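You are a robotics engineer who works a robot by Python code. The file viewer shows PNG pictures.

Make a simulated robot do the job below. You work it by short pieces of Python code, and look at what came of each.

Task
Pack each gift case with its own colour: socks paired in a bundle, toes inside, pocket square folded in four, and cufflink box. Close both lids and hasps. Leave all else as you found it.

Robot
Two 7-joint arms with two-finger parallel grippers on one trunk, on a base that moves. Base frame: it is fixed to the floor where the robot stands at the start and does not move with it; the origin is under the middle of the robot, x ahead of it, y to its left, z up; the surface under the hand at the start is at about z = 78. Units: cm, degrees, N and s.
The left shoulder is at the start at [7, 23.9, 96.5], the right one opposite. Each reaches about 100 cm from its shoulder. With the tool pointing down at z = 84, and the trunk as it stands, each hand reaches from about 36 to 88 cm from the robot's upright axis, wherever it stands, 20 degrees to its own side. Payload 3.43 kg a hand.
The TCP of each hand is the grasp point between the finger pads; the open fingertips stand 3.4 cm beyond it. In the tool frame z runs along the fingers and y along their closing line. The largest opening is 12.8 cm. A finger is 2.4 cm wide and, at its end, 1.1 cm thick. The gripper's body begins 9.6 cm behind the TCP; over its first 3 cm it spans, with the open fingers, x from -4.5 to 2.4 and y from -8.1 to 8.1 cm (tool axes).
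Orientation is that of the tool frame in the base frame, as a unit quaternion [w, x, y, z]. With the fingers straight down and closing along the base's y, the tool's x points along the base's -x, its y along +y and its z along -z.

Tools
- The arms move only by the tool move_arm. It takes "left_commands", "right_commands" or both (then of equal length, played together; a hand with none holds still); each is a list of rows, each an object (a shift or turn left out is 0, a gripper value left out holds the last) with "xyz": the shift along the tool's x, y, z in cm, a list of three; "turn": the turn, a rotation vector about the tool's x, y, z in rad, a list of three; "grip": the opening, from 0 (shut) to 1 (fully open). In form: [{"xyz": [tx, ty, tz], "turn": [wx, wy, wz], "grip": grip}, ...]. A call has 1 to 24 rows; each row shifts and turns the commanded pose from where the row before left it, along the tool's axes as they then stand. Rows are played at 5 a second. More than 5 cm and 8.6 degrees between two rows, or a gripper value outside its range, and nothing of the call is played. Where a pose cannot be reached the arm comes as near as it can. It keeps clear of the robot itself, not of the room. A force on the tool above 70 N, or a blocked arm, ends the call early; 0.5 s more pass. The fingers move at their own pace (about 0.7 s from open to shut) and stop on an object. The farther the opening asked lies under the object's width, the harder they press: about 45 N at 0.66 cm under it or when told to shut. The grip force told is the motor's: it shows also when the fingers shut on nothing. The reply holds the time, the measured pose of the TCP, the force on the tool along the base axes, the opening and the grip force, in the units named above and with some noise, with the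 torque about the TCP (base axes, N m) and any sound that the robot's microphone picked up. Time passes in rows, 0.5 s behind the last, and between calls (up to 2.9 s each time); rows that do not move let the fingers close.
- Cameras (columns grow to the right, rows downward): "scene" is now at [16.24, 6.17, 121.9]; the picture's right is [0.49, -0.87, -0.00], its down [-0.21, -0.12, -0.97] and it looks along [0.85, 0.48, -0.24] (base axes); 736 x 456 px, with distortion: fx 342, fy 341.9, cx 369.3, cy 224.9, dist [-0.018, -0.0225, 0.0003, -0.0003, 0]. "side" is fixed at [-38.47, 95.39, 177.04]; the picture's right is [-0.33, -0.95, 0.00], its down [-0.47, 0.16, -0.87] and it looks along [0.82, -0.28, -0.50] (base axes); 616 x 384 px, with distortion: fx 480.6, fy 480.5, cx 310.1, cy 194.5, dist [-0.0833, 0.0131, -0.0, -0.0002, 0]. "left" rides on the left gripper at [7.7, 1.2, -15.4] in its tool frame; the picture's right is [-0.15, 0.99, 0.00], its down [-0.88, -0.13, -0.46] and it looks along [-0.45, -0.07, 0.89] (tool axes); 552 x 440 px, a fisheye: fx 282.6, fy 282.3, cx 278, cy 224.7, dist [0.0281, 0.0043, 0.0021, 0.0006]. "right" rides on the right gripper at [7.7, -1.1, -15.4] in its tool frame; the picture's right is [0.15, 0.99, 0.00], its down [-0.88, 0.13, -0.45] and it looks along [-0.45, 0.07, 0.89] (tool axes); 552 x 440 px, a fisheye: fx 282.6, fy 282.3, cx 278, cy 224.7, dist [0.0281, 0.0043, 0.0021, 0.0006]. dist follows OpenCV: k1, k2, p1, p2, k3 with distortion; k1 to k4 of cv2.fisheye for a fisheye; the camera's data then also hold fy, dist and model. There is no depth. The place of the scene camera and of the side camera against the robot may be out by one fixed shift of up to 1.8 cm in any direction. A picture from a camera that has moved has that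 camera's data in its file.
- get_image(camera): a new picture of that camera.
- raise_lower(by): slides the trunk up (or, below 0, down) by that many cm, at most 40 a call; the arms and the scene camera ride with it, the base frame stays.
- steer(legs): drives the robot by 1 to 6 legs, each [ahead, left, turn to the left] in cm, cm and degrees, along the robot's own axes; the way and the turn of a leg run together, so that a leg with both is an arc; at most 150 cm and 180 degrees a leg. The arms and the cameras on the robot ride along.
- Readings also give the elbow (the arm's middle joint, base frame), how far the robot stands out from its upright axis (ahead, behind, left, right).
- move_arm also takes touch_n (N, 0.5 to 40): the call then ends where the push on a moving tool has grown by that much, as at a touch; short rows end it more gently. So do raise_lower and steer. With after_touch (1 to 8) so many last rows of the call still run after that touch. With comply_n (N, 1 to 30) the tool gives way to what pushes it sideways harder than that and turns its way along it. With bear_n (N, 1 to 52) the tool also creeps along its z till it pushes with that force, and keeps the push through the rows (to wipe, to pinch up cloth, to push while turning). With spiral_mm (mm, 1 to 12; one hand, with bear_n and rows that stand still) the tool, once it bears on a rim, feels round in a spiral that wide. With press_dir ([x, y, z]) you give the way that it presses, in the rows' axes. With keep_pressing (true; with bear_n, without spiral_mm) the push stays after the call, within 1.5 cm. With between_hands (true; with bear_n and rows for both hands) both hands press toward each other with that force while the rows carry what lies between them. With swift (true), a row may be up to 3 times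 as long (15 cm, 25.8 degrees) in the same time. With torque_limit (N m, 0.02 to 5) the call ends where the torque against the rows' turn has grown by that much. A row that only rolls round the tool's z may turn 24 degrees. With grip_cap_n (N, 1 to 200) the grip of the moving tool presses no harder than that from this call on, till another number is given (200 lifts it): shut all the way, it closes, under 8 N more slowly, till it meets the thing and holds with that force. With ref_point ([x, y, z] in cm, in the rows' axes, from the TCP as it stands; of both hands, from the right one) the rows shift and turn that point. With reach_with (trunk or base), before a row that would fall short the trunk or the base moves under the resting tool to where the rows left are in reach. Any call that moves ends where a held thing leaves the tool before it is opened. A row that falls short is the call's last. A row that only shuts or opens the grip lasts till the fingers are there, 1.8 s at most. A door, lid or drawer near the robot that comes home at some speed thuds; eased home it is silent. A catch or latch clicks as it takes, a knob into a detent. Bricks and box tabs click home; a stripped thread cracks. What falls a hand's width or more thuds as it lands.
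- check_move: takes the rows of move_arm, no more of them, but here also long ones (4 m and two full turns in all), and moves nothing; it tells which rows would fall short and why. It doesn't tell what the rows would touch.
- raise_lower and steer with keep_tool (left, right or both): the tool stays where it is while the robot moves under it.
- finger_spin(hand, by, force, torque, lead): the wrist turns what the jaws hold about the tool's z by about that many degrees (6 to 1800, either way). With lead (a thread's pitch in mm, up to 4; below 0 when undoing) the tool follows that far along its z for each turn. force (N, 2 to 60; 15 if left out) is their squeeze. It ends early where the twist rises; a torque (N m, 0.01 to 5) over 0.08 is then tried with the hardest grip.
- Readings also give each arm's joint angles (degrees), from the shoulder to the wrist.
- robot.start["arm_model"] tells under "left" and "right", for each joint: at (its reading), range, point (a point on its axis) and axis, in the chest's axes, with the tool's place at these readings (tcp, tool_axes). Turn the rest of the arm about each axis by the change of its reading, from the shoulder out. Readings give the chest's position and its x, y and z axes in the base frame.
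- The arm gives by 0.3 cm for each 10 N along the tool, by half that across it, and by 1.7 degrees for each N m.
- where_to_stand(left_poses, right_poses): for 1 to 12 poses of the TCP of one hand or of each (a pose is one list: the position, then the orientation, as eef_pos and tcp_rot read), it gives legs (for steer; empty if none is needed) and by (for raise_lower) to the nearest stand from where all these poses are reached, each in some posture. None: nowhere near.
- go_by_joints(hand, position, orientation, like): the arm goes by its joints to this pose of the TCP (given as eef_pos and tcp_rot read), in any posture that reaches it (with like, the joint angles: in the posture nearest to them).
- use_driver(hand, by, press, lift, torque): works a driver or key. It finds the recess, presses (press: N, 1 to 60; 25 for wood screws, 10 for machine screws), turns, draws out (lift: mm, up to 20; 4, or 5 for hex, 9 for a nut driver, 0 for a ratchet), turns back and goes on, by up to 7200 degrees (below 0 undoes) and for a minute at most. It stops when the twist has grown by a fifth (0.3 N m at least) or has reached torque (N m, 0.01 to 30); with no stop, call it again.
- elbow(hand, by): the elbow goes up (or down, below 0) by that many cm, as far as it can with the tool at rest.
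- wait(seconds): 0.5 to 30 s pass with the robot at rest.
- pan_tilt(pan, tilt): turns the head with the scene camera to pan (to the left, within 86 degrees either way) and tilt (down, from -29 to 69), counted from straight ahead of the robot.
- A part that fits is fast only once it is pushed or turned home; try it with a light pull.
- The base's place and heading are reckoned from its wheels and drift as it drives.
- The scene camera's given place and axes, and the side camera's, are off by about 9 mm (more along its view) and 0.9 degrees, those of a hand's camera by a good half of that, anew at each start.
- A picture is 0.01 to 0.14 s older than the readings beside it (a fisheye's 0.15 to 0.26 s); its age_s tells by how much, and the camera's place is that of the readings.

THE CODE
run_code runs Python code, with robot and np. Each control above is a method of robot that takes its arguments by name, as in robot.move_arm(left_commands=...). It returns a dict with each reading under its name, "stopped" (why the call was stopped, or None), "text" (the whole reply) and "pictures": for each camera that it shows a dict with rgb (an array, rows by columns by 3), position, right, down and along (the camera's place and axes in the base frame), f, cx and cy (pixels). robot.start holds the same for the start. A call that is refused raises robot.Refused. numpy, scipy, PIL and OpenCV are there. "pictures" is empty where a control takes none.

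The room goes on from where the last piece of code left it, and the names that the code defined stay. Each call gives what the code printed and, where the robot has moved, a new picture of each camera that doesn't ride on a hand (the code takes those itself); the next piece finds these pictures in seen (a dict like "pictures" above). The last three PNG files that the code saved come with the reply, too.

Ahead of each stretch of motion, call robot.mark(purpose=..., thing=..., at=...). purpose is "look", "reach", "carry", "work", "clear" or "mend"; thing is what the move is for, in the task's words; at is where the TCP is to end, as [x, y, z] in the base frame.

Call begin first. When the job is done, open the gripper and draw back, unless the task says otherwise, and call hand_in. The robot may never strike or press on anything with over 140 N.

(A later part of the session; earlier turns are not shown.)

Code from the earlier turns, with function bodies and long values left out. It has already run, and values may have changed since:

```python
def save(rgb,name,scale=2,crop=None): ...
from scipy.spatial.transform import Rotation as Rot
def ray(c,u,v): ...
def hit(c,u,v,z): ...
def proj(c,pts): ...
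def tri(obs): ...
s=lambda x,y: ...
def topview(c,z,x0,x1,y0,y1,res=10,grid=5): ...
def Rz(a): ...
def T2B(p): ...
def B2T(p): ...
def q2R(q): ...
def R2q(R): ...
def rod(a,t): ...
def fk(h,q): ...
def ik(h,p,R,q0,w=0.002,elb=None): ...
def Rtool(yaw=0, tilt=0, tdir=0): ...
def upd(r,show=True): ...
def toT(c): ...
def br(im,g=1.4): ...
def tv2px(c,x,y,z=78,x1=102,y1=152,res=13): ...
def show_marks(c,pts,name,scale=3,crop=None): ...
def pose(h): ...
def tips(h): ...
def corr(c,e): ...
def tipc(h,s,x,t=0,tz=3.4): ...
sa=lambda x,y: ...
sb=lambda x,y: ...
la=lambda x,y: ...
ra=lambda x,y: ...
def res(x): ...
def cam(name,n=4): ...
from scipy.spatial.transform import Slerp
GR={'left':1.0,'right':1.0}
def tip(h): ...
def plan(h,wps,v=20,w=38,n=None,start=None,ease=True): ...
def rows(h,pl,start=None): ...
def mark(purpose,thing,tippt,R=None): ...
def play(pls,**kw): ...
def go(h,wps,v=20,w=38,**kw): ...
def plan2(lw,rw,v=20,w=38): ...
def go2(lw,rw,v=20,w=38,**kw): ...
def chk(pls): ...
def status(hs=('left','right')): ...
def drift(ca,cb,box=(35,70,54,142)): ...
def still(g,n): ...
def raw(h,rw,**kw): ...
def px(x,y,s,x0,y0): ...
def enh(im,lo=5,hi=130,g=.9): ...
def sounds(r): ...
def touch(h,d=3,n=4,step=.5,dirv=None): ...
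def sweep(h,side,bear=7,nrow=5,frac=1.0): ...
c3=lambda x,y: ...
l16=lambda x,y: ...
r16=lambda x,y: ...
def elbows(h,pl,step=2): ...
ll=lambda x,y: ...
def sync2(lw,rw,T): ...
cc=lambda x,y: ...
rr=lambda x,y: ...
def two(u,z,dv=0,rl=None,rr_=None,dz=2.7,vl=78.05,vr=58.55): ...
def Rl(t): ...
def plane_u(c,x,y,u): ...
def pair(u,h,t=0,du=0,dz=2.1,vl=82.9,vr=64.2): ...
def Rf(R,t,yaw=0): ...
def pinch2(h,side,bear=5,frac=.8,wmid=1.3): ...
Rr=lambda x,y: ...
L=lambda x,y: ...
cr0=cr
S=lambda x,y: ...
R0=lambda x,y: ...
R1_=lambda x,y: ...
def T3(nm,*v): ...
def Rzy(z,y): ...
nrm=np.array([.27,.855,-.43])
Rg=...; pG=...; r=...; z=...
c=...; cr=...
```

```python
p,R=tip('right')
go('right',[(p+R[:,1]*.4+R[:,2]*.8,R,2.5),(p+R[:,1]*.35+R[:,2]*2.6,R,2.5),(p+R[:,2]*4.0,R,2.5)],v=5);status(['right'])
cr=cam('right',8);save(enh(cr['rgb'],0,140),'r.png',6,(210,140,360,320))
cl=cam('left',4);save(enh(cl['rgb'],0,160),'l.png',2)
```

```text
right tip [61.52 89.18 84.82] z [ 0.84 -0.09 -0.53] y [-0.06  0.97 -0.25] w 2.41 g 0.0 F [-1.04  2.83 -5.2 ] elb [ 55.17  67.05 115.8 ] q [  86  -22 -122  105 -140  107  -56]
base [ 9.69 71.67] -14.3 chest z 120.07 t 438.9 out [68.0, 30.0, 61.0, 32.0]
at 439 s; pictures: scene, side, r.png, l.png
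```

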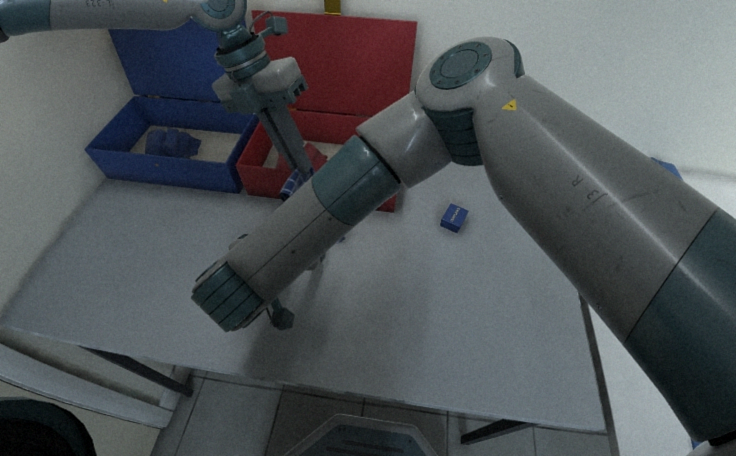

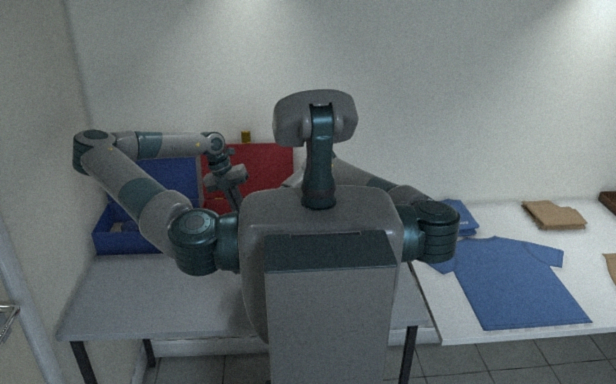

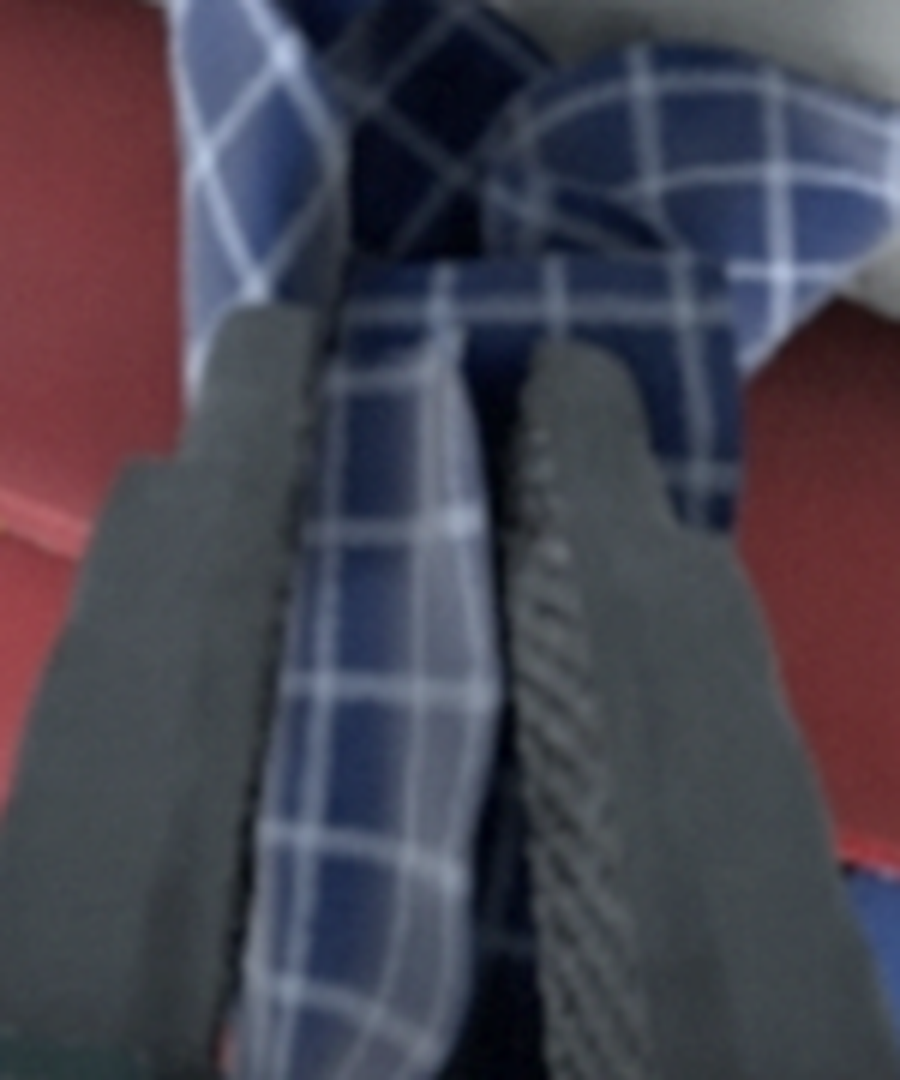

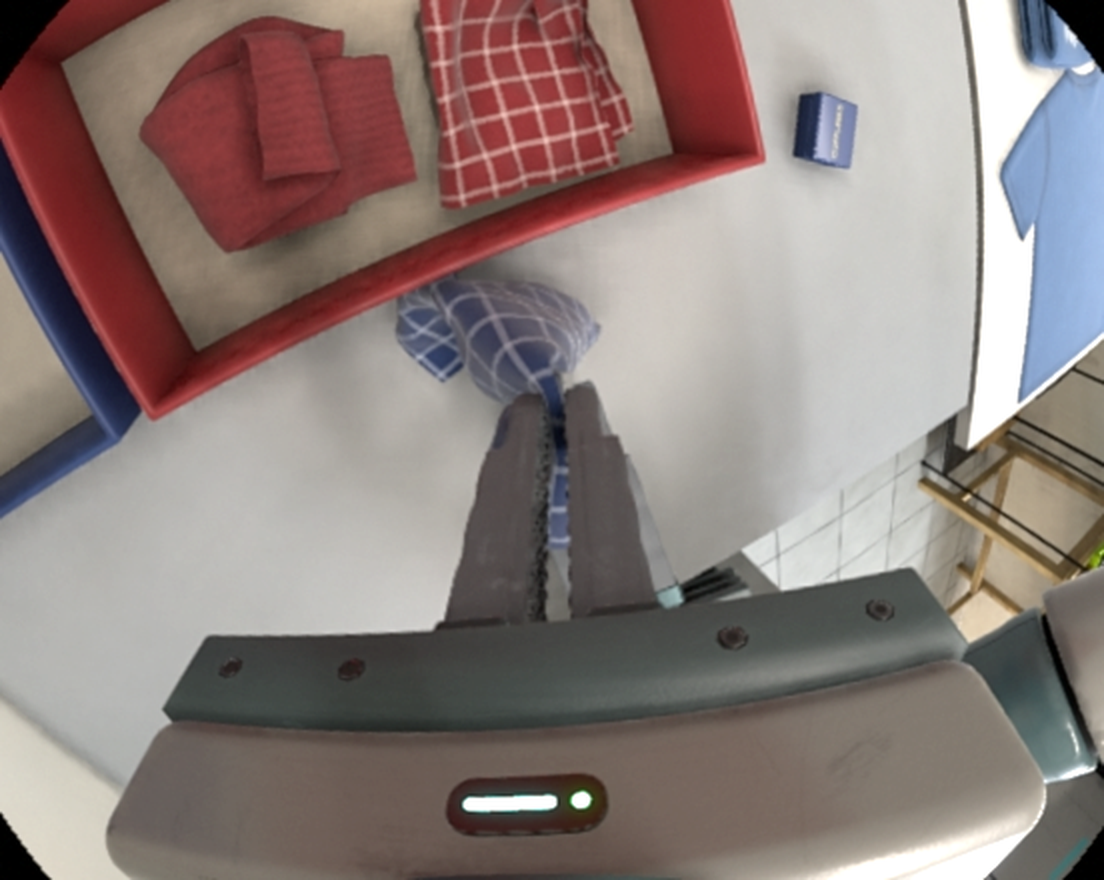

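```python
raw('right',[{'xyz':[0,0,-.2],'grip':round(GR['right'],3)}]);raw('right',[{'grip':0.0}]);status(['right'])
cr=cam('right',8);save(enh(cr['rgb'],0,140),'r.png',4,(180,110,390,340))
```

```text
right tip [61.33 89.17 84.89] z [ 0.84 -0.09 -0.53] y [-0.06  0.97 -0.25] w 0.17 g 45.3 F [-0.85  2.88 -5.2 ] elb [ 55.17  67.05 115.8 ] q [  86  -22 -122  105 -140  108  -56]
base [ 9.69 71.67] -14.3 chest z 120.07 t 440.3 out [68.0, 30.0, 61.0, 32.0]
at 441 s; pictures: scene, side, r.png
```

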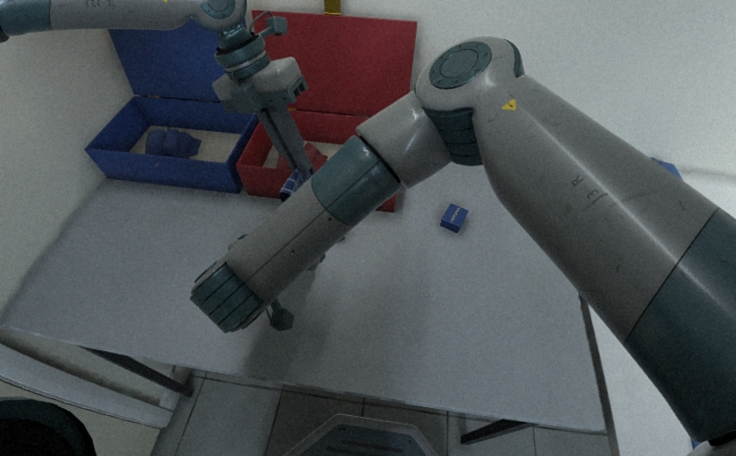

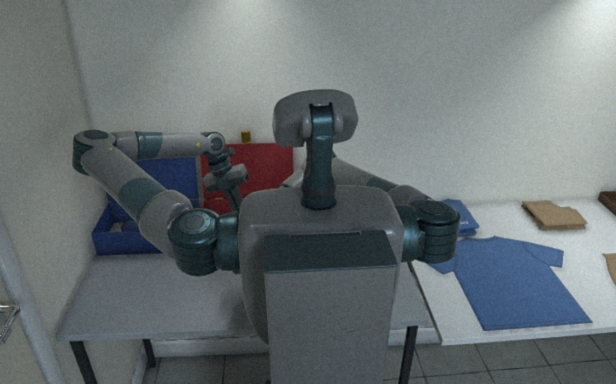

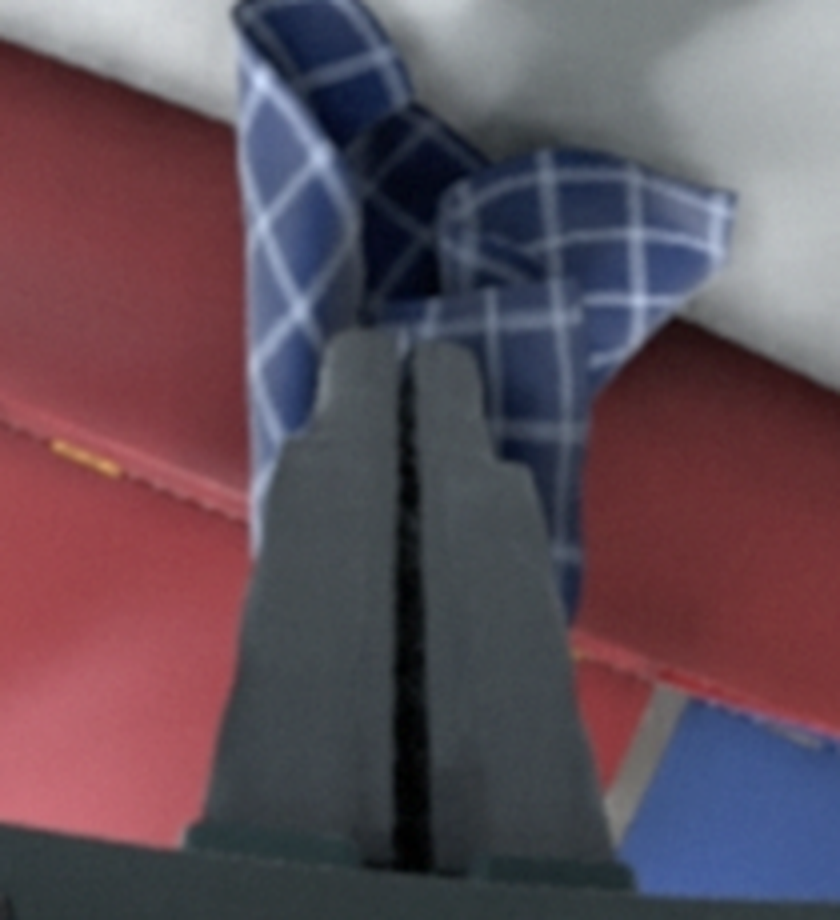

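```python
mark('mend','blue pocket square',(55,76,84))
r=upd(robot.raise_lower(by=10,keep_tool='both'));print(r['stopped']);status()
pL,RL=tip('left');pR,RR=tip('right')
def Yw(R,a): return Rz(np.radians(a))@R
def Rp(R,yaw,dp): # pitch the tool down by dp about the horizontal, then yaw
    z=R[:,2];ax=np.cross([0,0,1.],z);ax/=np.linalg.norm(ax);return Yw(rod(ax,np.radians(dp))@R,yaw)
M=[np.array(x,float) for x in [(60,89.5,93.8),(56,88,93),(55.5,85,89.3),(55,80,86.5),(55,76,84)]]
rel=[(-3.7,-2.2,-8.5),(-3.7,-3.5,-8.0),(-3.7,-6,-6.2),(-3.6,-8.2,-2.5),(-3.5,-8.7,.8)]
lw=[(m,R_) for m,R_ in zip(M,[RL,Rtool(178,16,-95),Rtool(180,14,-90),Rtool(180,12,-90),Rtool(180,12,-90)])]
rw=[(m+np.array(d),Rp(RR,a,b)) for m,d,a,b in zip(M,rel,[6,16,28,38,46],[3,6,9,12,14])]
pl=sync2(lw,rw,[.55,.55,.55,.55,.55]);r=chk(pl);print(elbows('left',pl['left'],3));print(elbows('right',pl['right'],3));print(rw[-1][1][:,2])
```

```text
None
left tip [64.98 90.99 93.5 ] z [-0.12 -0.32 -0.94] y [-0.15 -0.93  0.34] w 0.75 g 34.0 F [-0.55 -0.66  0.  ] elb [ 48.54 124.62 131.2 ] q [  97   45 -115  105  -72   58   40]
right tip [61.3  89.2  84.89] z [ 0.84 -0.09 -0.53] y [-0.06  0.97 -0.25] w 0.17 g 45.1 F [-0.44  2.88 -5.3 ] elb [ 53.64  67.79 118.2 ] q [  78  -23 -130   97 -146  103  -54]
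base [ 9.69 71.67] -14.3 chest z 128.42 t 442.5 out [68.0, 30.0, 61.0, 32.0]
CHECK right hand would fall short: row 9, 10, 11, 12, 13, 14 (row 9: joint 3, 5 at its end (1 is at the shoulder); short by 0.6 cm and 1.0 degrees; another posture of the arm reaches the last pose; with reach_with the robot looks for a place from which the rows are in reach)
[[  49.  125.  131.    0.   97.   45. -116.  107.  -73.   57.   42.]
 [  48.  126.  132.    0.   99.   47. -118.  119.  -82.   54.   57.]
 [  49.  125.  131.    0.   96.   45. -118.  127.  -97.   54.   80.]
 [  53.  120.  128.    0.   91.   37. -118.  125. -106.   55.   91.]
 [  56.  114.  125.    0.   87.   28. -117.  121. -109.   56.   98.]
 [  56.  112.  124.    0.   86.   26. -117.  119. -110.   56.   99.]]
[[  54.   68.  118.    0.   77.  -23. -130.   99. -146.  104.  -54.]
 [  55.   66.  119.    0.   78.  -21. -131.  112. -148.  106.  -52.]
 [  56.   63.  120.    0.   81.  -17. -138.  124. -157.  102.  -51.]
 [  58.   60.  124.    2.   88.  -12. -147.  134. -164.   93.  -51.]
 [  24.   28.   91.    3.    8.   32.  -47.  141. -164.   78. -172.]
 [  25.   26.   93.    1.    9.   35.  -49.  141. -164.   76. -172.]]
[ 0.53  0.45 -0.72]
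at 442 s; pictures: scene, side
```

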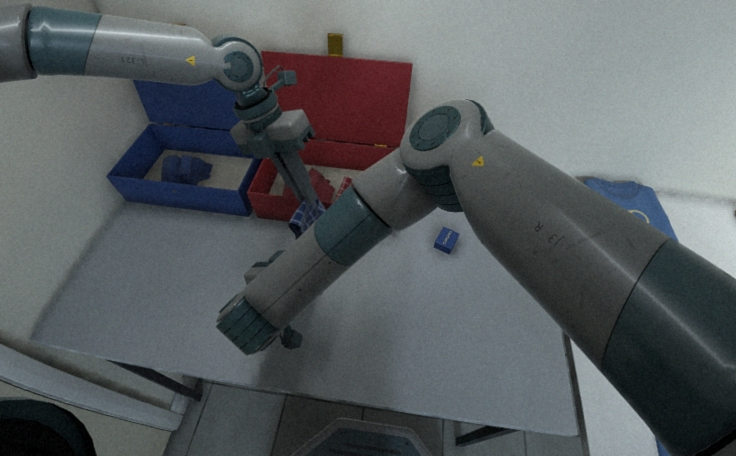

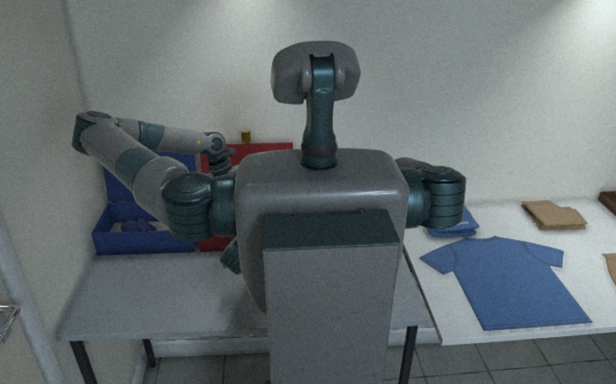

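```python
Rend=Rtool(45,34,62)
sl=Slerp([0,1],Rot.from_matrix([RR,Rend]))
M=[np.array(x,float) for x in [(61,89.8,93.8),(57.5,88.5,93),(56.5,85.5,89.3),(56,81,86.5),(56,77,84)]]
lw=[(m,R_) for m,R_ in zip(M,[RL,Rtool(178,18,-95),Rtool(180,17,-90),Rtool(180,16,-90),Rtool(180,16,-90)])]
rw=[(m+np.array(d),sl(f).as_matrix()) for m,d,f in zip(M,rel,[.12,.32,.58,.82,1])]
pl=sync2(lw,rw,[.55,.55,.55,.55,.55]);r=chk(pl);print(elbows('right',pl['right'],3))
if 'every row' in r['text']:
    play(pl);status()
    c=cam('scene',8);save(enh(c['rgb'],0,120),'s.png',5,(260,180,480,360))
    cl=cam('left',4);cr=cam('right',4);save(np.hstack([cl['rgb'],cr['rgb']]),'lr.png',1.6)
```

```text
CHECK right hand would fall short: row 10, 11, 12, 13 (row 10: joint 3, 5 at its end (1 is at the shoulder); short by 2.0 cm and 4.0 degrees; another posture of the arm reaches the last pose; with reach_with the robot looks for a place from which the rows are in reach)
[[  54.   68.  118.    0.   78.  -23. -130.   98. -146.  103.  -54.]
 [  55.   65.  119.    0.   79.  -19. -130.  111. -148.  103.  -52.]
 [  58.   59.  121.    0.   82.  -11. -133.  124. -155.   94.  -52.]
 [  58.   41.  117.    1.   77.   14. -125.  133. -164.   79.  -76.]
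 [  54.   29.  121.    0.   81.   31. -127.  136. -164.   56.  -90.]
 [  53.   26.  123.    0.   85.   35. -130.  135. -161.   46.  -94.]]
at 442 s; pictures: scene, side
```

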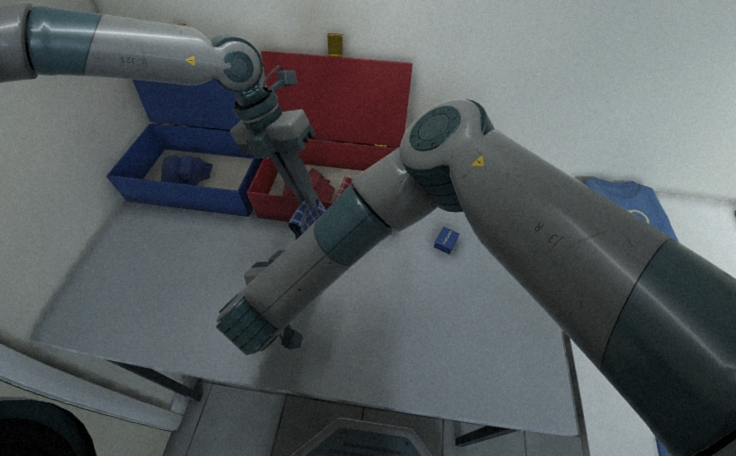

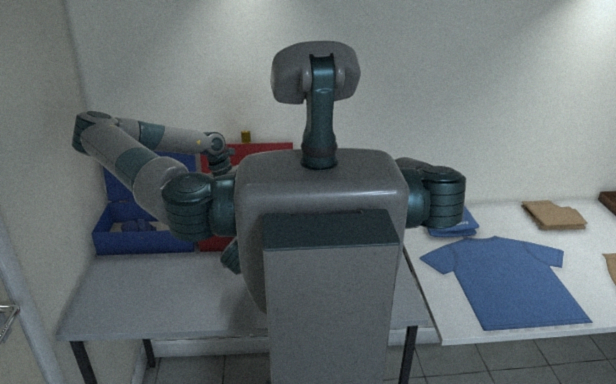

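```python
r=upd(robot.steer(legs=[[-9,0,0]]));print(r['stopped']);status()
pL,RL=tip('left');pR,RR=tip('right')
sl=Slerp([0,1],Rot.from_matrix([RR,Rend]))
M=[np.array(x,float) for x in [(56,88.5,93),(56,85.5,89.3),(55.7,81,86.5),(55.5,77,84)]]
lw=[(m,R_) for m,R_ in zip(M,[Rtool(176,19,-100),Rtool(180,17,-90),Rtool(180,16,-90),Rtool(180,16,-90)])]
rw=[(m+np.array(d),sl(f).as_matrix()) for m,d,f in zip(M,rel[1:],[.25,.55,.82,1])]
pl=sync2(lw,rw,[.55,.6,.55,.55]);r=chk(pl);print(elbows('right',pl['right'],3))
if 'every row' in r['text']:
    play(pl);status()
    c=cam('scene',8);save(enh(c['rgb'],0,120),'s.png',5,(260,160,480,340))
    cl=cam('left',4);cr=cam('right',4);save(np.hstack([cl['rgb'],cr['rgb']]),'lr.png',1.6)
```

```text
None
left tip [56.02 90.94 93.57] z [-0.12 -0.32 -0.94] y [-0.15 -0.93  0.34] w 0.75 g 34.8 F [-0.56 -0.25 -0.4 ] elb [ 39.57 124.58 131.2 ] q [  97   45 -115  105  -72   58   41]
right tip [52.4  89.1  84.91] z [ 0.84 -0.09 -0.53] y [-0.06  0.97 -0.25] w 0.17 g 44.6 F [-0.73  2.81 -5.1 ] elb [ 44.76  67.76 118.2 ] q [  78  -23 -130   97 -146  103  -54]
base [ 0.7  72.25] -14.0 chest z 128.42 t 444.5 out [68.0, 30.0, 61.0, 32.0]
CHECK every row is in reach
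[[  46.   67.  119.    0.   79.  -21. -130.  100. -146.  101.  -55.]
 [  49.   58.  122.    0.   84.  -10. -131.  114. -153.   88.  -57.]
 [  51.   48.  126.    0.   89.    4. -136.  122. -163.   68.  -61.]
 [  49.   34.  128.    0.   92.   23. -136.  125. -164.   45.  -78.]
 [  47.   31.  131.    0.   97.   27. -141.  123. -163.   29.  -82.]
 [  47.   31.  131.    0.   97.   27. -141.  123. -163.   29.  -82.]]
left tip [55.52 76.67 84.08] z [ 0.   -0.29 -0.96] y [-0.   -0.96  0.29] w 0.78 g 35.4 F [-1.25 -3.94  1.8 ] elb [ 47.06 112.78 126.9 ] q [  90   26 -120  105  -95   45   79]
right tip [52.07 68.27 84.79] z [ 0.26  0.5  -0.83] y [-0.73  0.66  0.17] w 0.17 g 44.9 F [ 1.02  6.05 -6.2 ] elb [ 44.73  26.34 125.5 ] q [  88   34 -128  123 -149   35 -105]
base [ 0.7  72.25] -14.0 chest z 128.47 t 447.9 out [65.0, 30.0, 48.0, 54.0]
at 448 s; pictures: scene, side, s.png, lr.png
```

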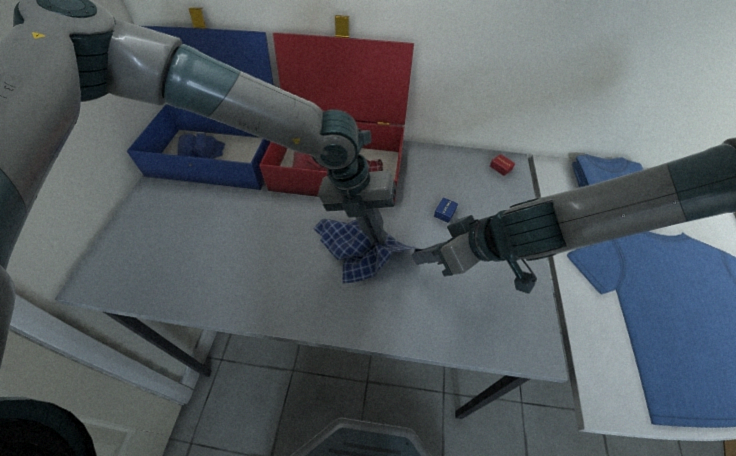

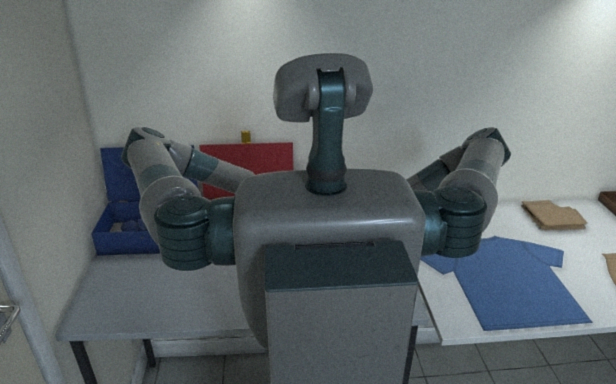

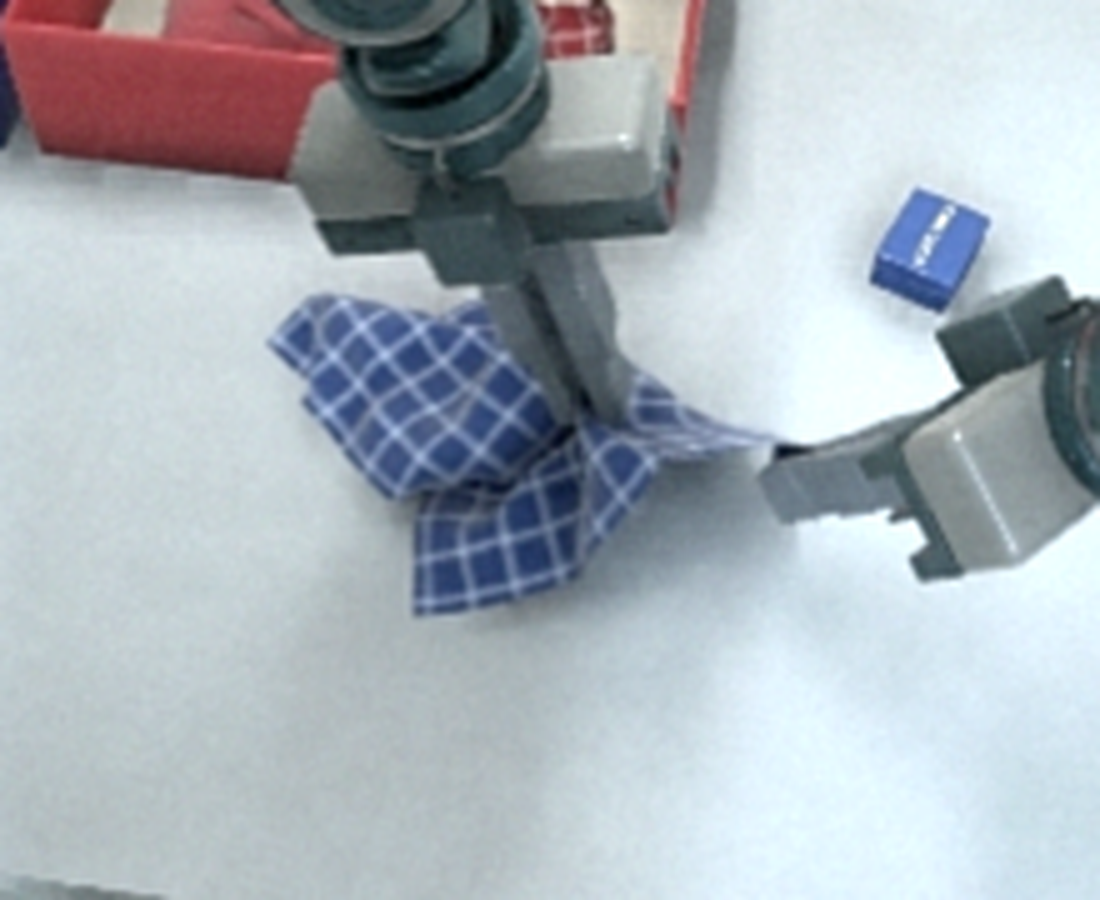

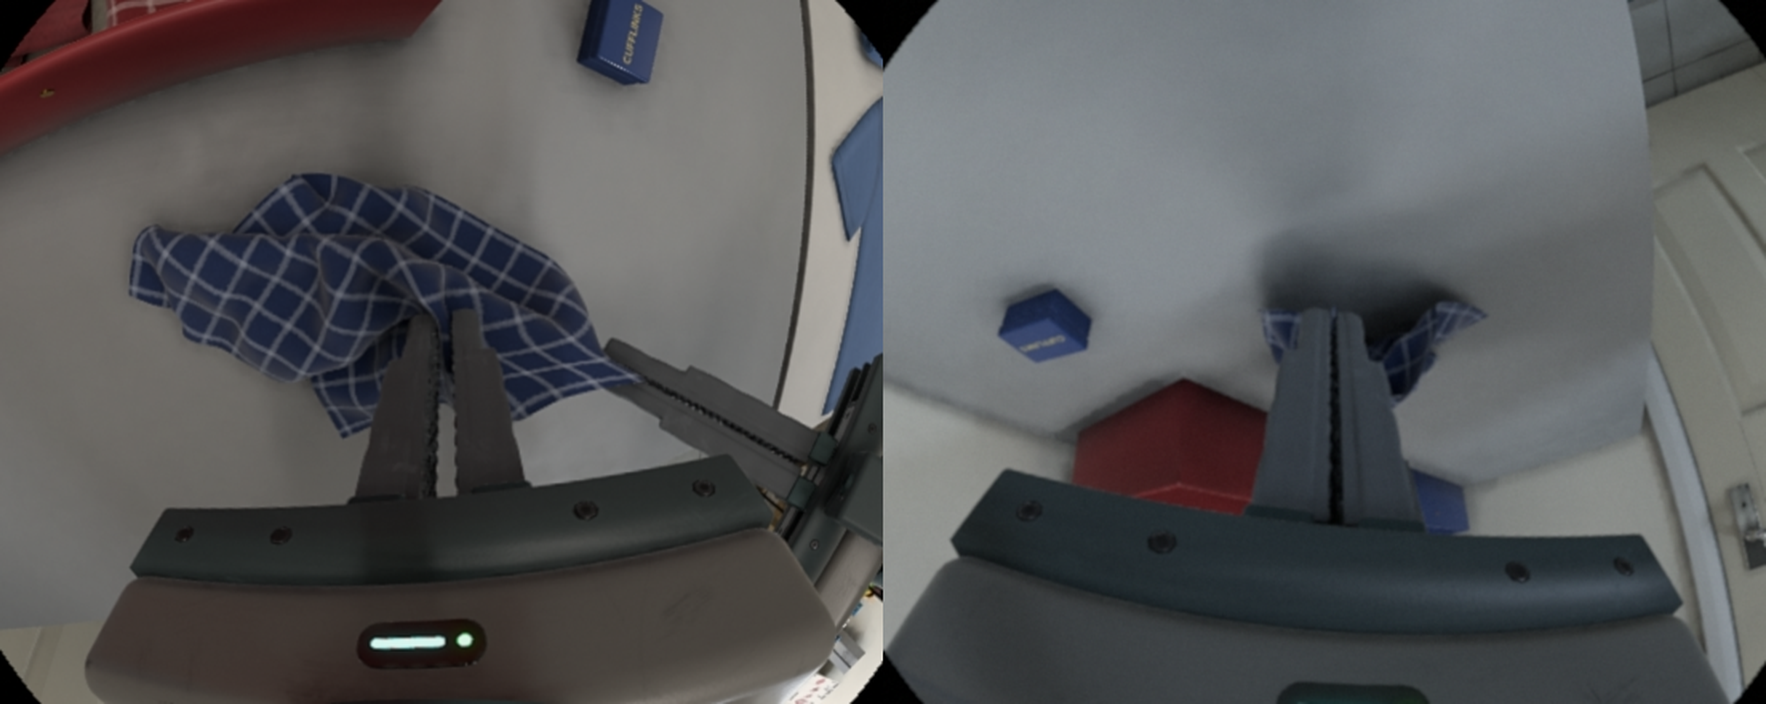

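```python
H2=hit(c,*px(415,613,5,260,160),78.2);print(H2,hit(c,*px(575,580,5,260,160),78.8),hit(c,*px(420,505,5,260,160),78.4))
pL,RL=tip('left')
mark('mend','blue pocket square',H2+[1.5,-1.3,0])
raw('left',[{'xyz':[0,.3,.3],'grip':.12},{'xyz':[0,.2,.4],'grip':.2},{'grip':.2}])
RA=Rtool(52,2.5,-38)
wps=[(pL+[0,1.5,3.5],RL,2.8),((53,82,89),Rtool(125,8,-70),3.2),(H2+[1.5,-1.0,6],RA,3.2)]
pl=plan('left',wps,w=45);r=chk({'left':pl});print(elbows('left',pl,4))
if 'every row' in r['text']:
    play({'left':pl});status()
    c=cam('scene',8);cl=cam('left',6);save(cl['rgb'],'l.png',2)
    save(np.hstack([enh(topview(k,78.3,43,65,66,92,30,2),0,150) for k in (c,cl)]),'top.png',1)
```

```text
[47.4  83.08 78.2 ] [49.68 76.5  78.8 ] [52.55 83.84 78.4 ]
CHECK every row is in reach
[[  47.  113.  128.    0.   91.   27. -119.  106.  -93.   46.   77.]
 [  46.  115.  131.    0.   96.   29. -121.  110.  -92.   50.   51.]
 [  46.  114.  133.    0.  100.   28. -125.  115.  -98.   52.   28.]
 [  47.  112.  134.    0.  100.   24. -128.  116.  -99.   51.   -2.]
 [  48.  109.  133.    0.  100.   20. -133.  118. -104.   49.  -25.]
 [  49.  108.  133.    0.   99.   19. -134.  118. -105.   49.  -28.]]
left tip [48.93 82.02 84.16] z [ 0.04 -0.03 -1.  ] y [-0.79  0.61 -0.05] w 3.2 g 0.0 F [-0.51 -3.23  1.5 ] elb [ 47.68 111.18 129.8 ] q [  95   24 -126  118 -107   57  -29]
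right tip [52.05 68.19 84.8 ] z [ 0.27  0.49 -0.83] y [-0.73  0.67  0.16] w 0.17 g 44.8 F [-0.38  1.86 -4.6 ] elb [ 44.73  26.34 125.5 ] q [  89   35 -128  124 -149   35 -104]
base [ 0.7  72.25] -14.0 chest z 128.35 t 453.3 out [56.0, 30.0, 47.0, 54.0]
at 453 s; pictures: scene, side, l.png, top.png
```

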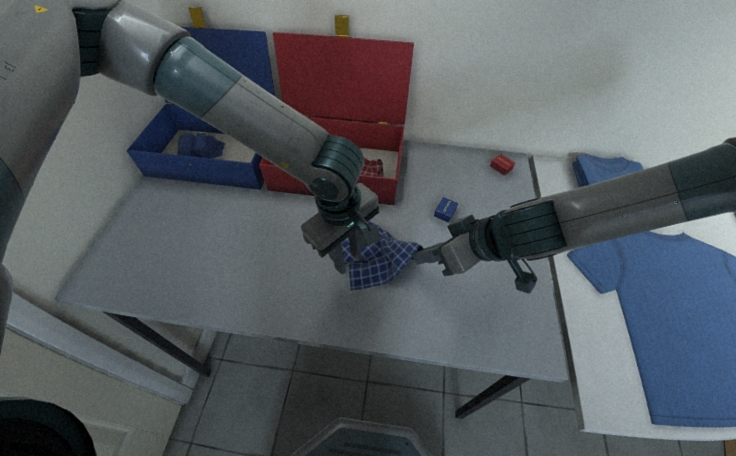

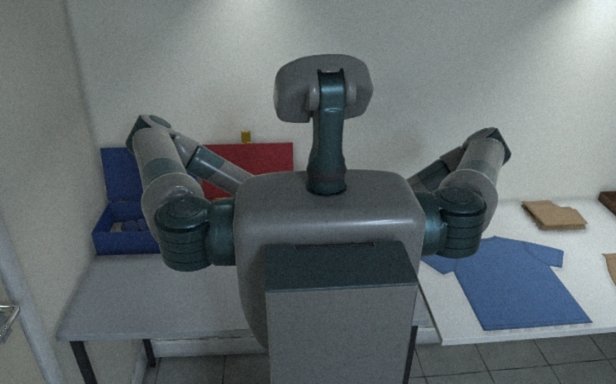

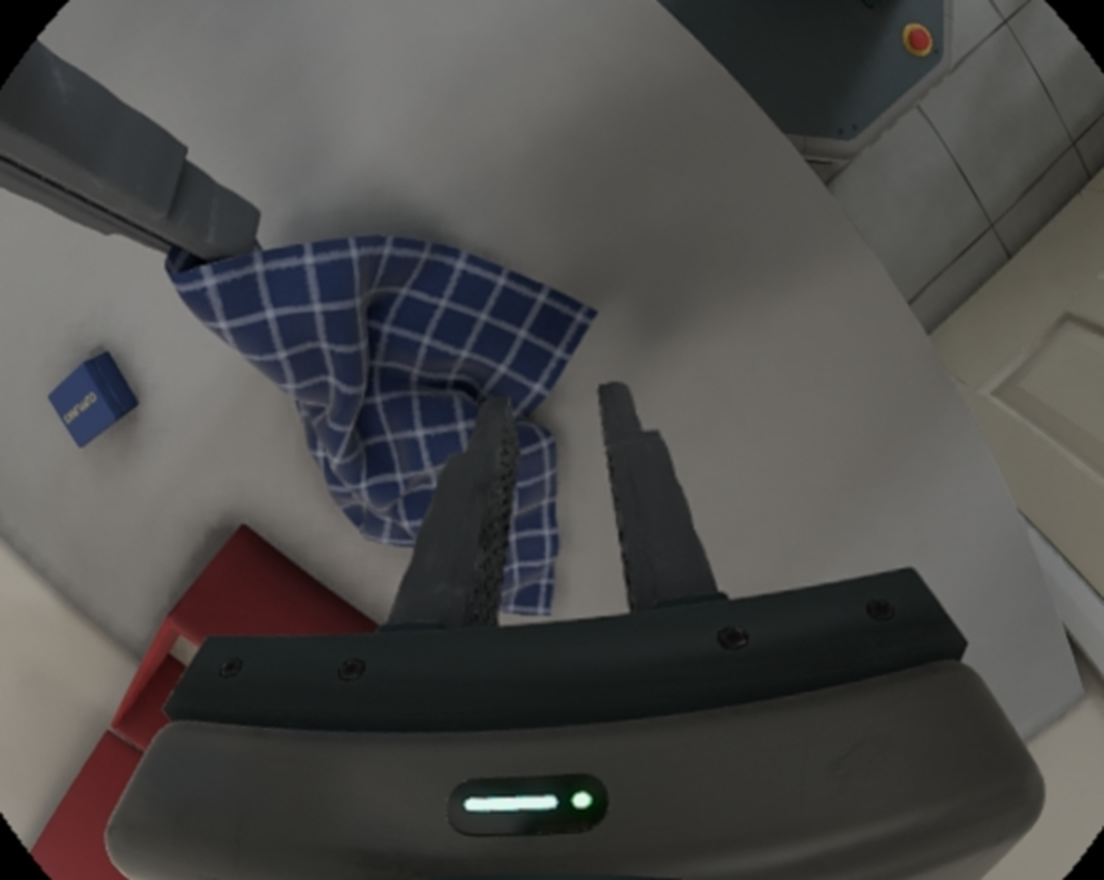

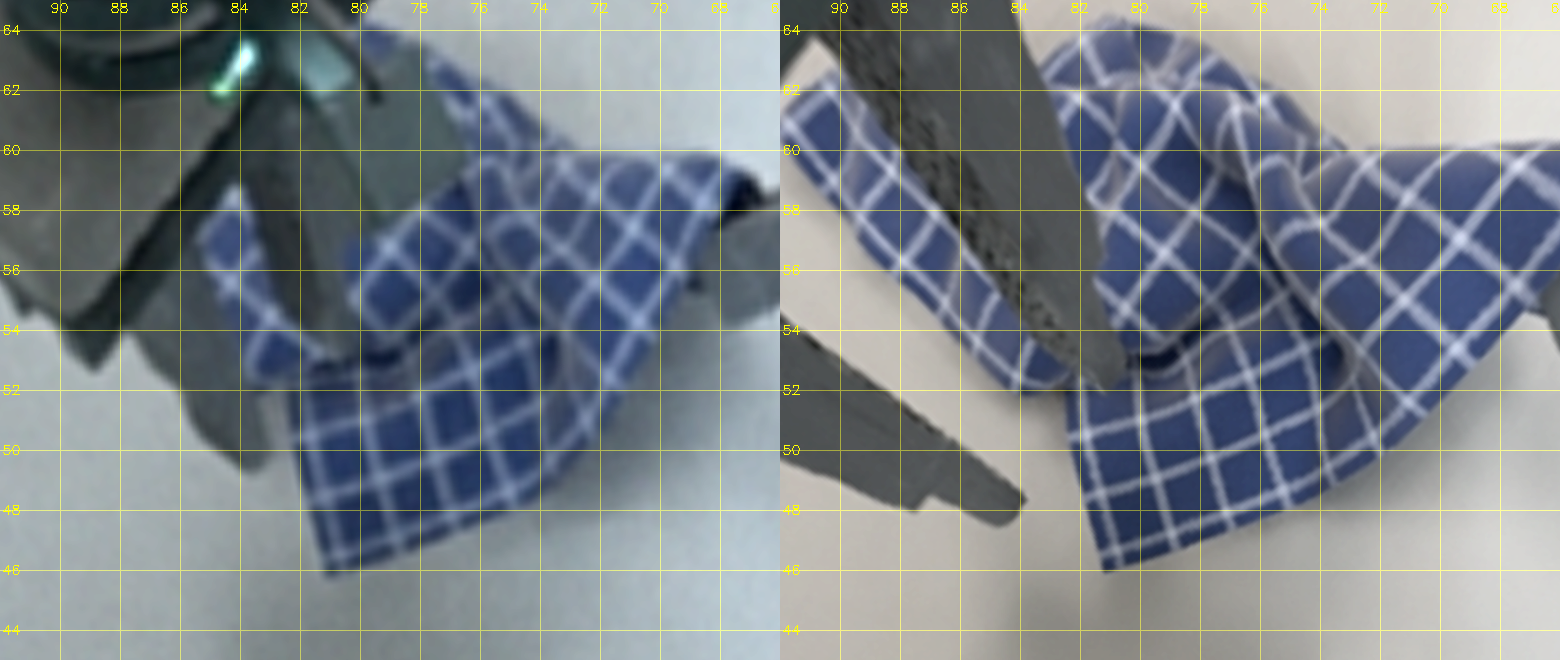

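```python
status('lr') if False else None
try:
    status(['left','right'])
except Exception as e:
    print('status err',e)
import inspect
```

```text
left tip [48.93 82.02 84.16] z [ 0.04 -0.03 -1.  ] y [-0.79  0.61 -0.05] w 3.2 g 0.0 F [-0.51 -3.23  1.5 ] elb [ 47.68 111.18 129.8 ] q [  95   24 -126  118 -107   57  -29]
right tip [52.05 68.19 84.8 ] z [ 0.27  0.49 -0.83] y [-0.73  0.67  0.16] w 0.17 g 44.8 F [-0.38  1.86 -4.6 ] elb [ 44.73  26.34 125.5 ] q [  89   35 -128  124 -149   35 -104]
base [ 0.7  72.25] -14.0 chest z 128.35 t 453.3 out [56.0, 30.0, 47.0, 54.0]
at 453 s; pictures: none, as the robot has not moved
```

```python
cl=cam('left'); cs=cam('scene'); cr=cam('right')
save(cl['rgb'],'l.png',2); save(cs['rgb'],'s.png',2); save(cr['rgb'],'r.png',2)
```

```text
at 453 s; pictures: l.png, s.png, r.png
```

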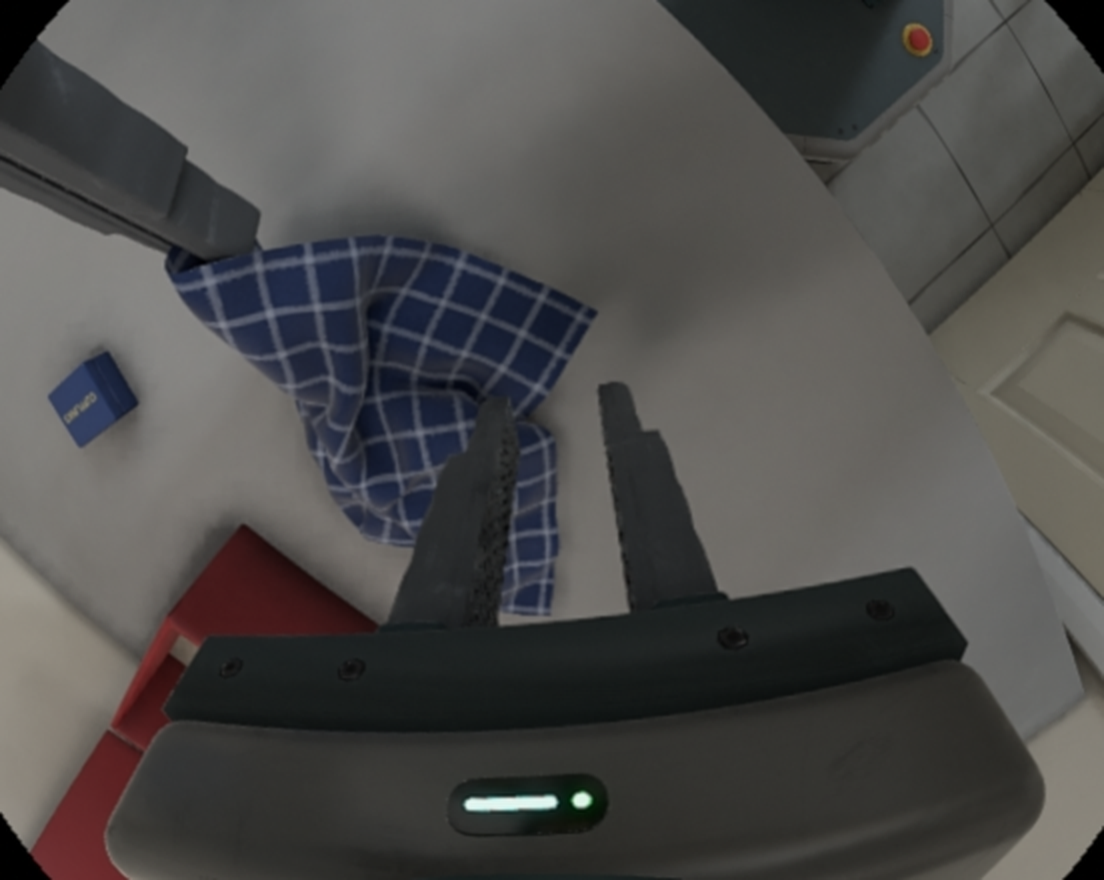

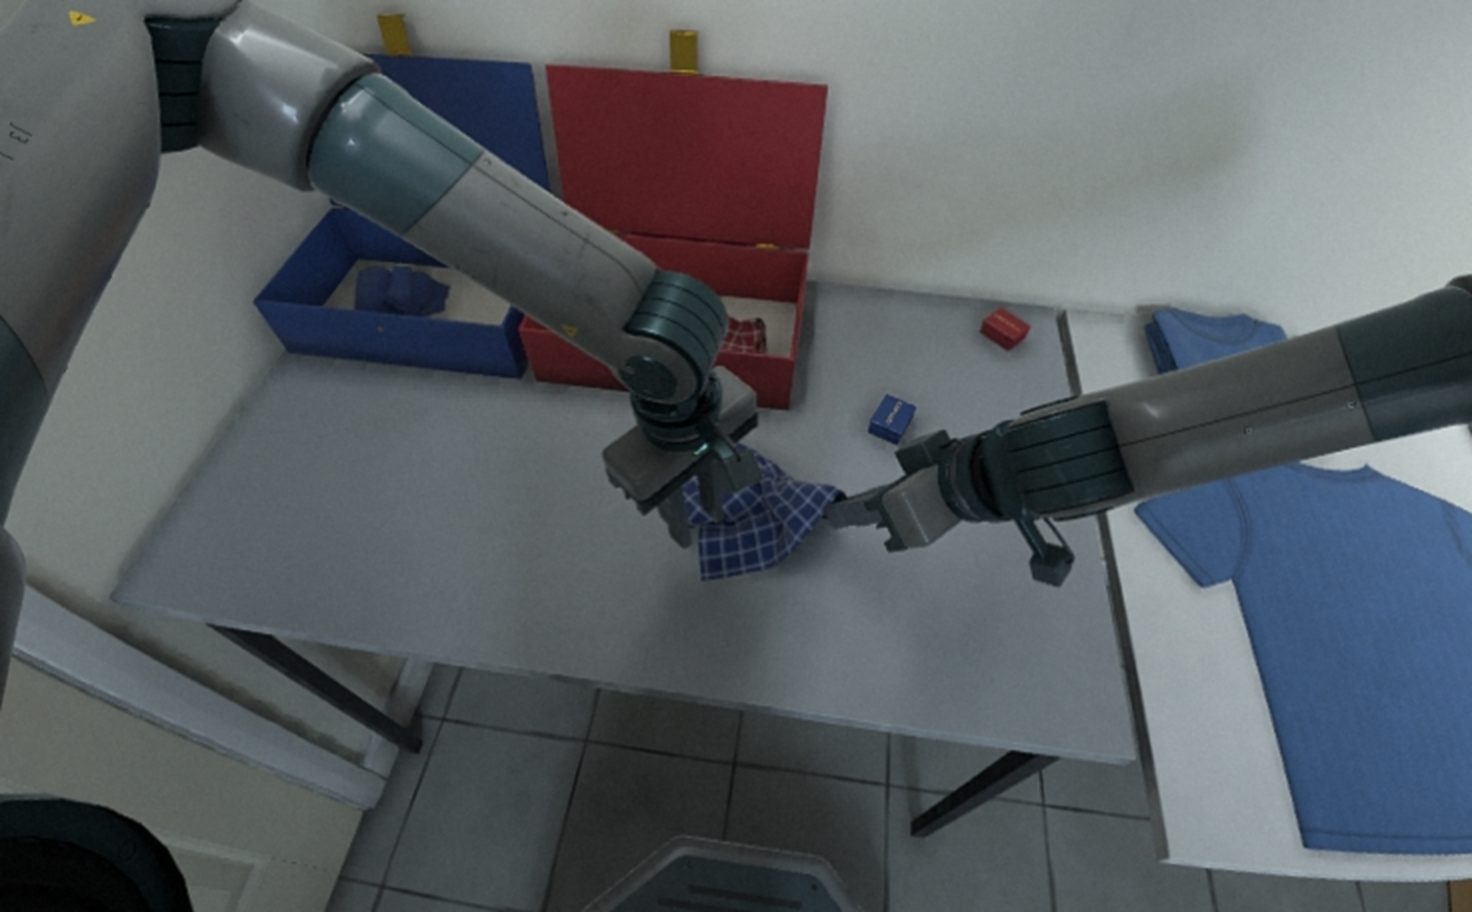

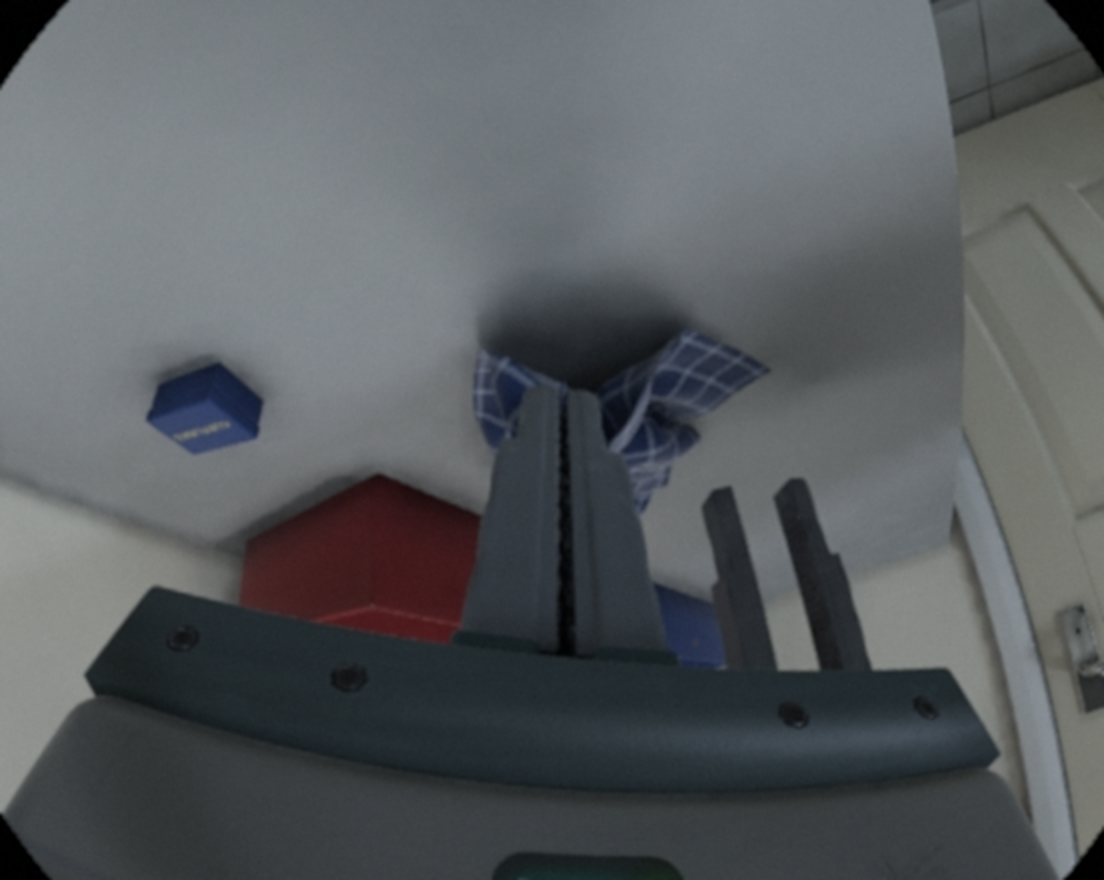

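```python
for c,(x,y) in [(cl,(596,312)),(cs,(701,580)),(cr,(770,371))]:
    print(hit(c,*px(x,y,2,0,0),78.3))
print(tri([(cl,*px(596,312,2,0,0)),(cs,*px(701,580,2,0,0)),(cr,*px(770,371,2,0,0))]))
print(hit(cl,*px(520,415,2,0,0),78.3),hit(cl,*px(460,250,2,0,0),78.3))
```

```text
[45.98 81.19 78.3 ]
[45.81 81.13 78.3 ]
[46.03 80.76 78.3 ]
(array([46.03, 81.21, 77.98]), [0.03295932894186553, 0.0781976588370893, 0.06066789093538758])
[52.19 82.22 78.3 ] [48.16 74.83 78.3 ]
at 453 s; pictures: none, as the robot has not moved
```

```python
H2=np.array([45.95,81.2]);dg=np.array([np.cos(np.radians(-30)),np.sin(np.radians(-30))])
c=H2+1.9*dg;Rl=Rtool(60,2.5,-30)
mark('mend','blue pocket square',(c[0],c[1],78.3),Rl)
go('left',[((c[0],c[1],79.3),Rl,3.2)],v=12)
touch('left',1.8,3,.4);status(['left'])
raw('left',[{'grip':0.0}],bear_n=5);status(['left'])
cl=cam('left');save(cl['rgb'],'l.png',3,(140,100,420,300))
```

```text
STOPPED stopped in row 5 (left hand): the force on the tool changed by as much as was asked; the commanded pose now lies on the row's line, as far along as the tool got
left tip [47.69 80.33 78.2 ] z [ 0.04 -0.02 -1.  ] y [-0.87  0.5  -0.04] w 3.2 g 0.0 F [ 0.03 -0.1   0.7 ] elb [ 48.43 108.7  124.4 ] q [  87   20 -127  114 -114   57  -17]
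base [ 0.7  72.25] -14.0 chest z 128.47 t 456.8 out [56.0, 30.0, 44.0, 54.0]
left tip [47.65 80.37 78.14] z [ 0.04 -0.02 -1.  ] y [-0.87  0.5  -0.04] w 0.0 g 34.7 F [-0.2   0.77  5.9 ] elb [ 48.43 108.69 124.3 ] q [  87   20 -127  114 -114   57  -18]
base [ 0.7  72.25] -14.0 chest z 128.49 t 457.8 out [56.0, 30.0, 44.0, 54.0]
at 458 s; pictures: scene, side, l.png
```

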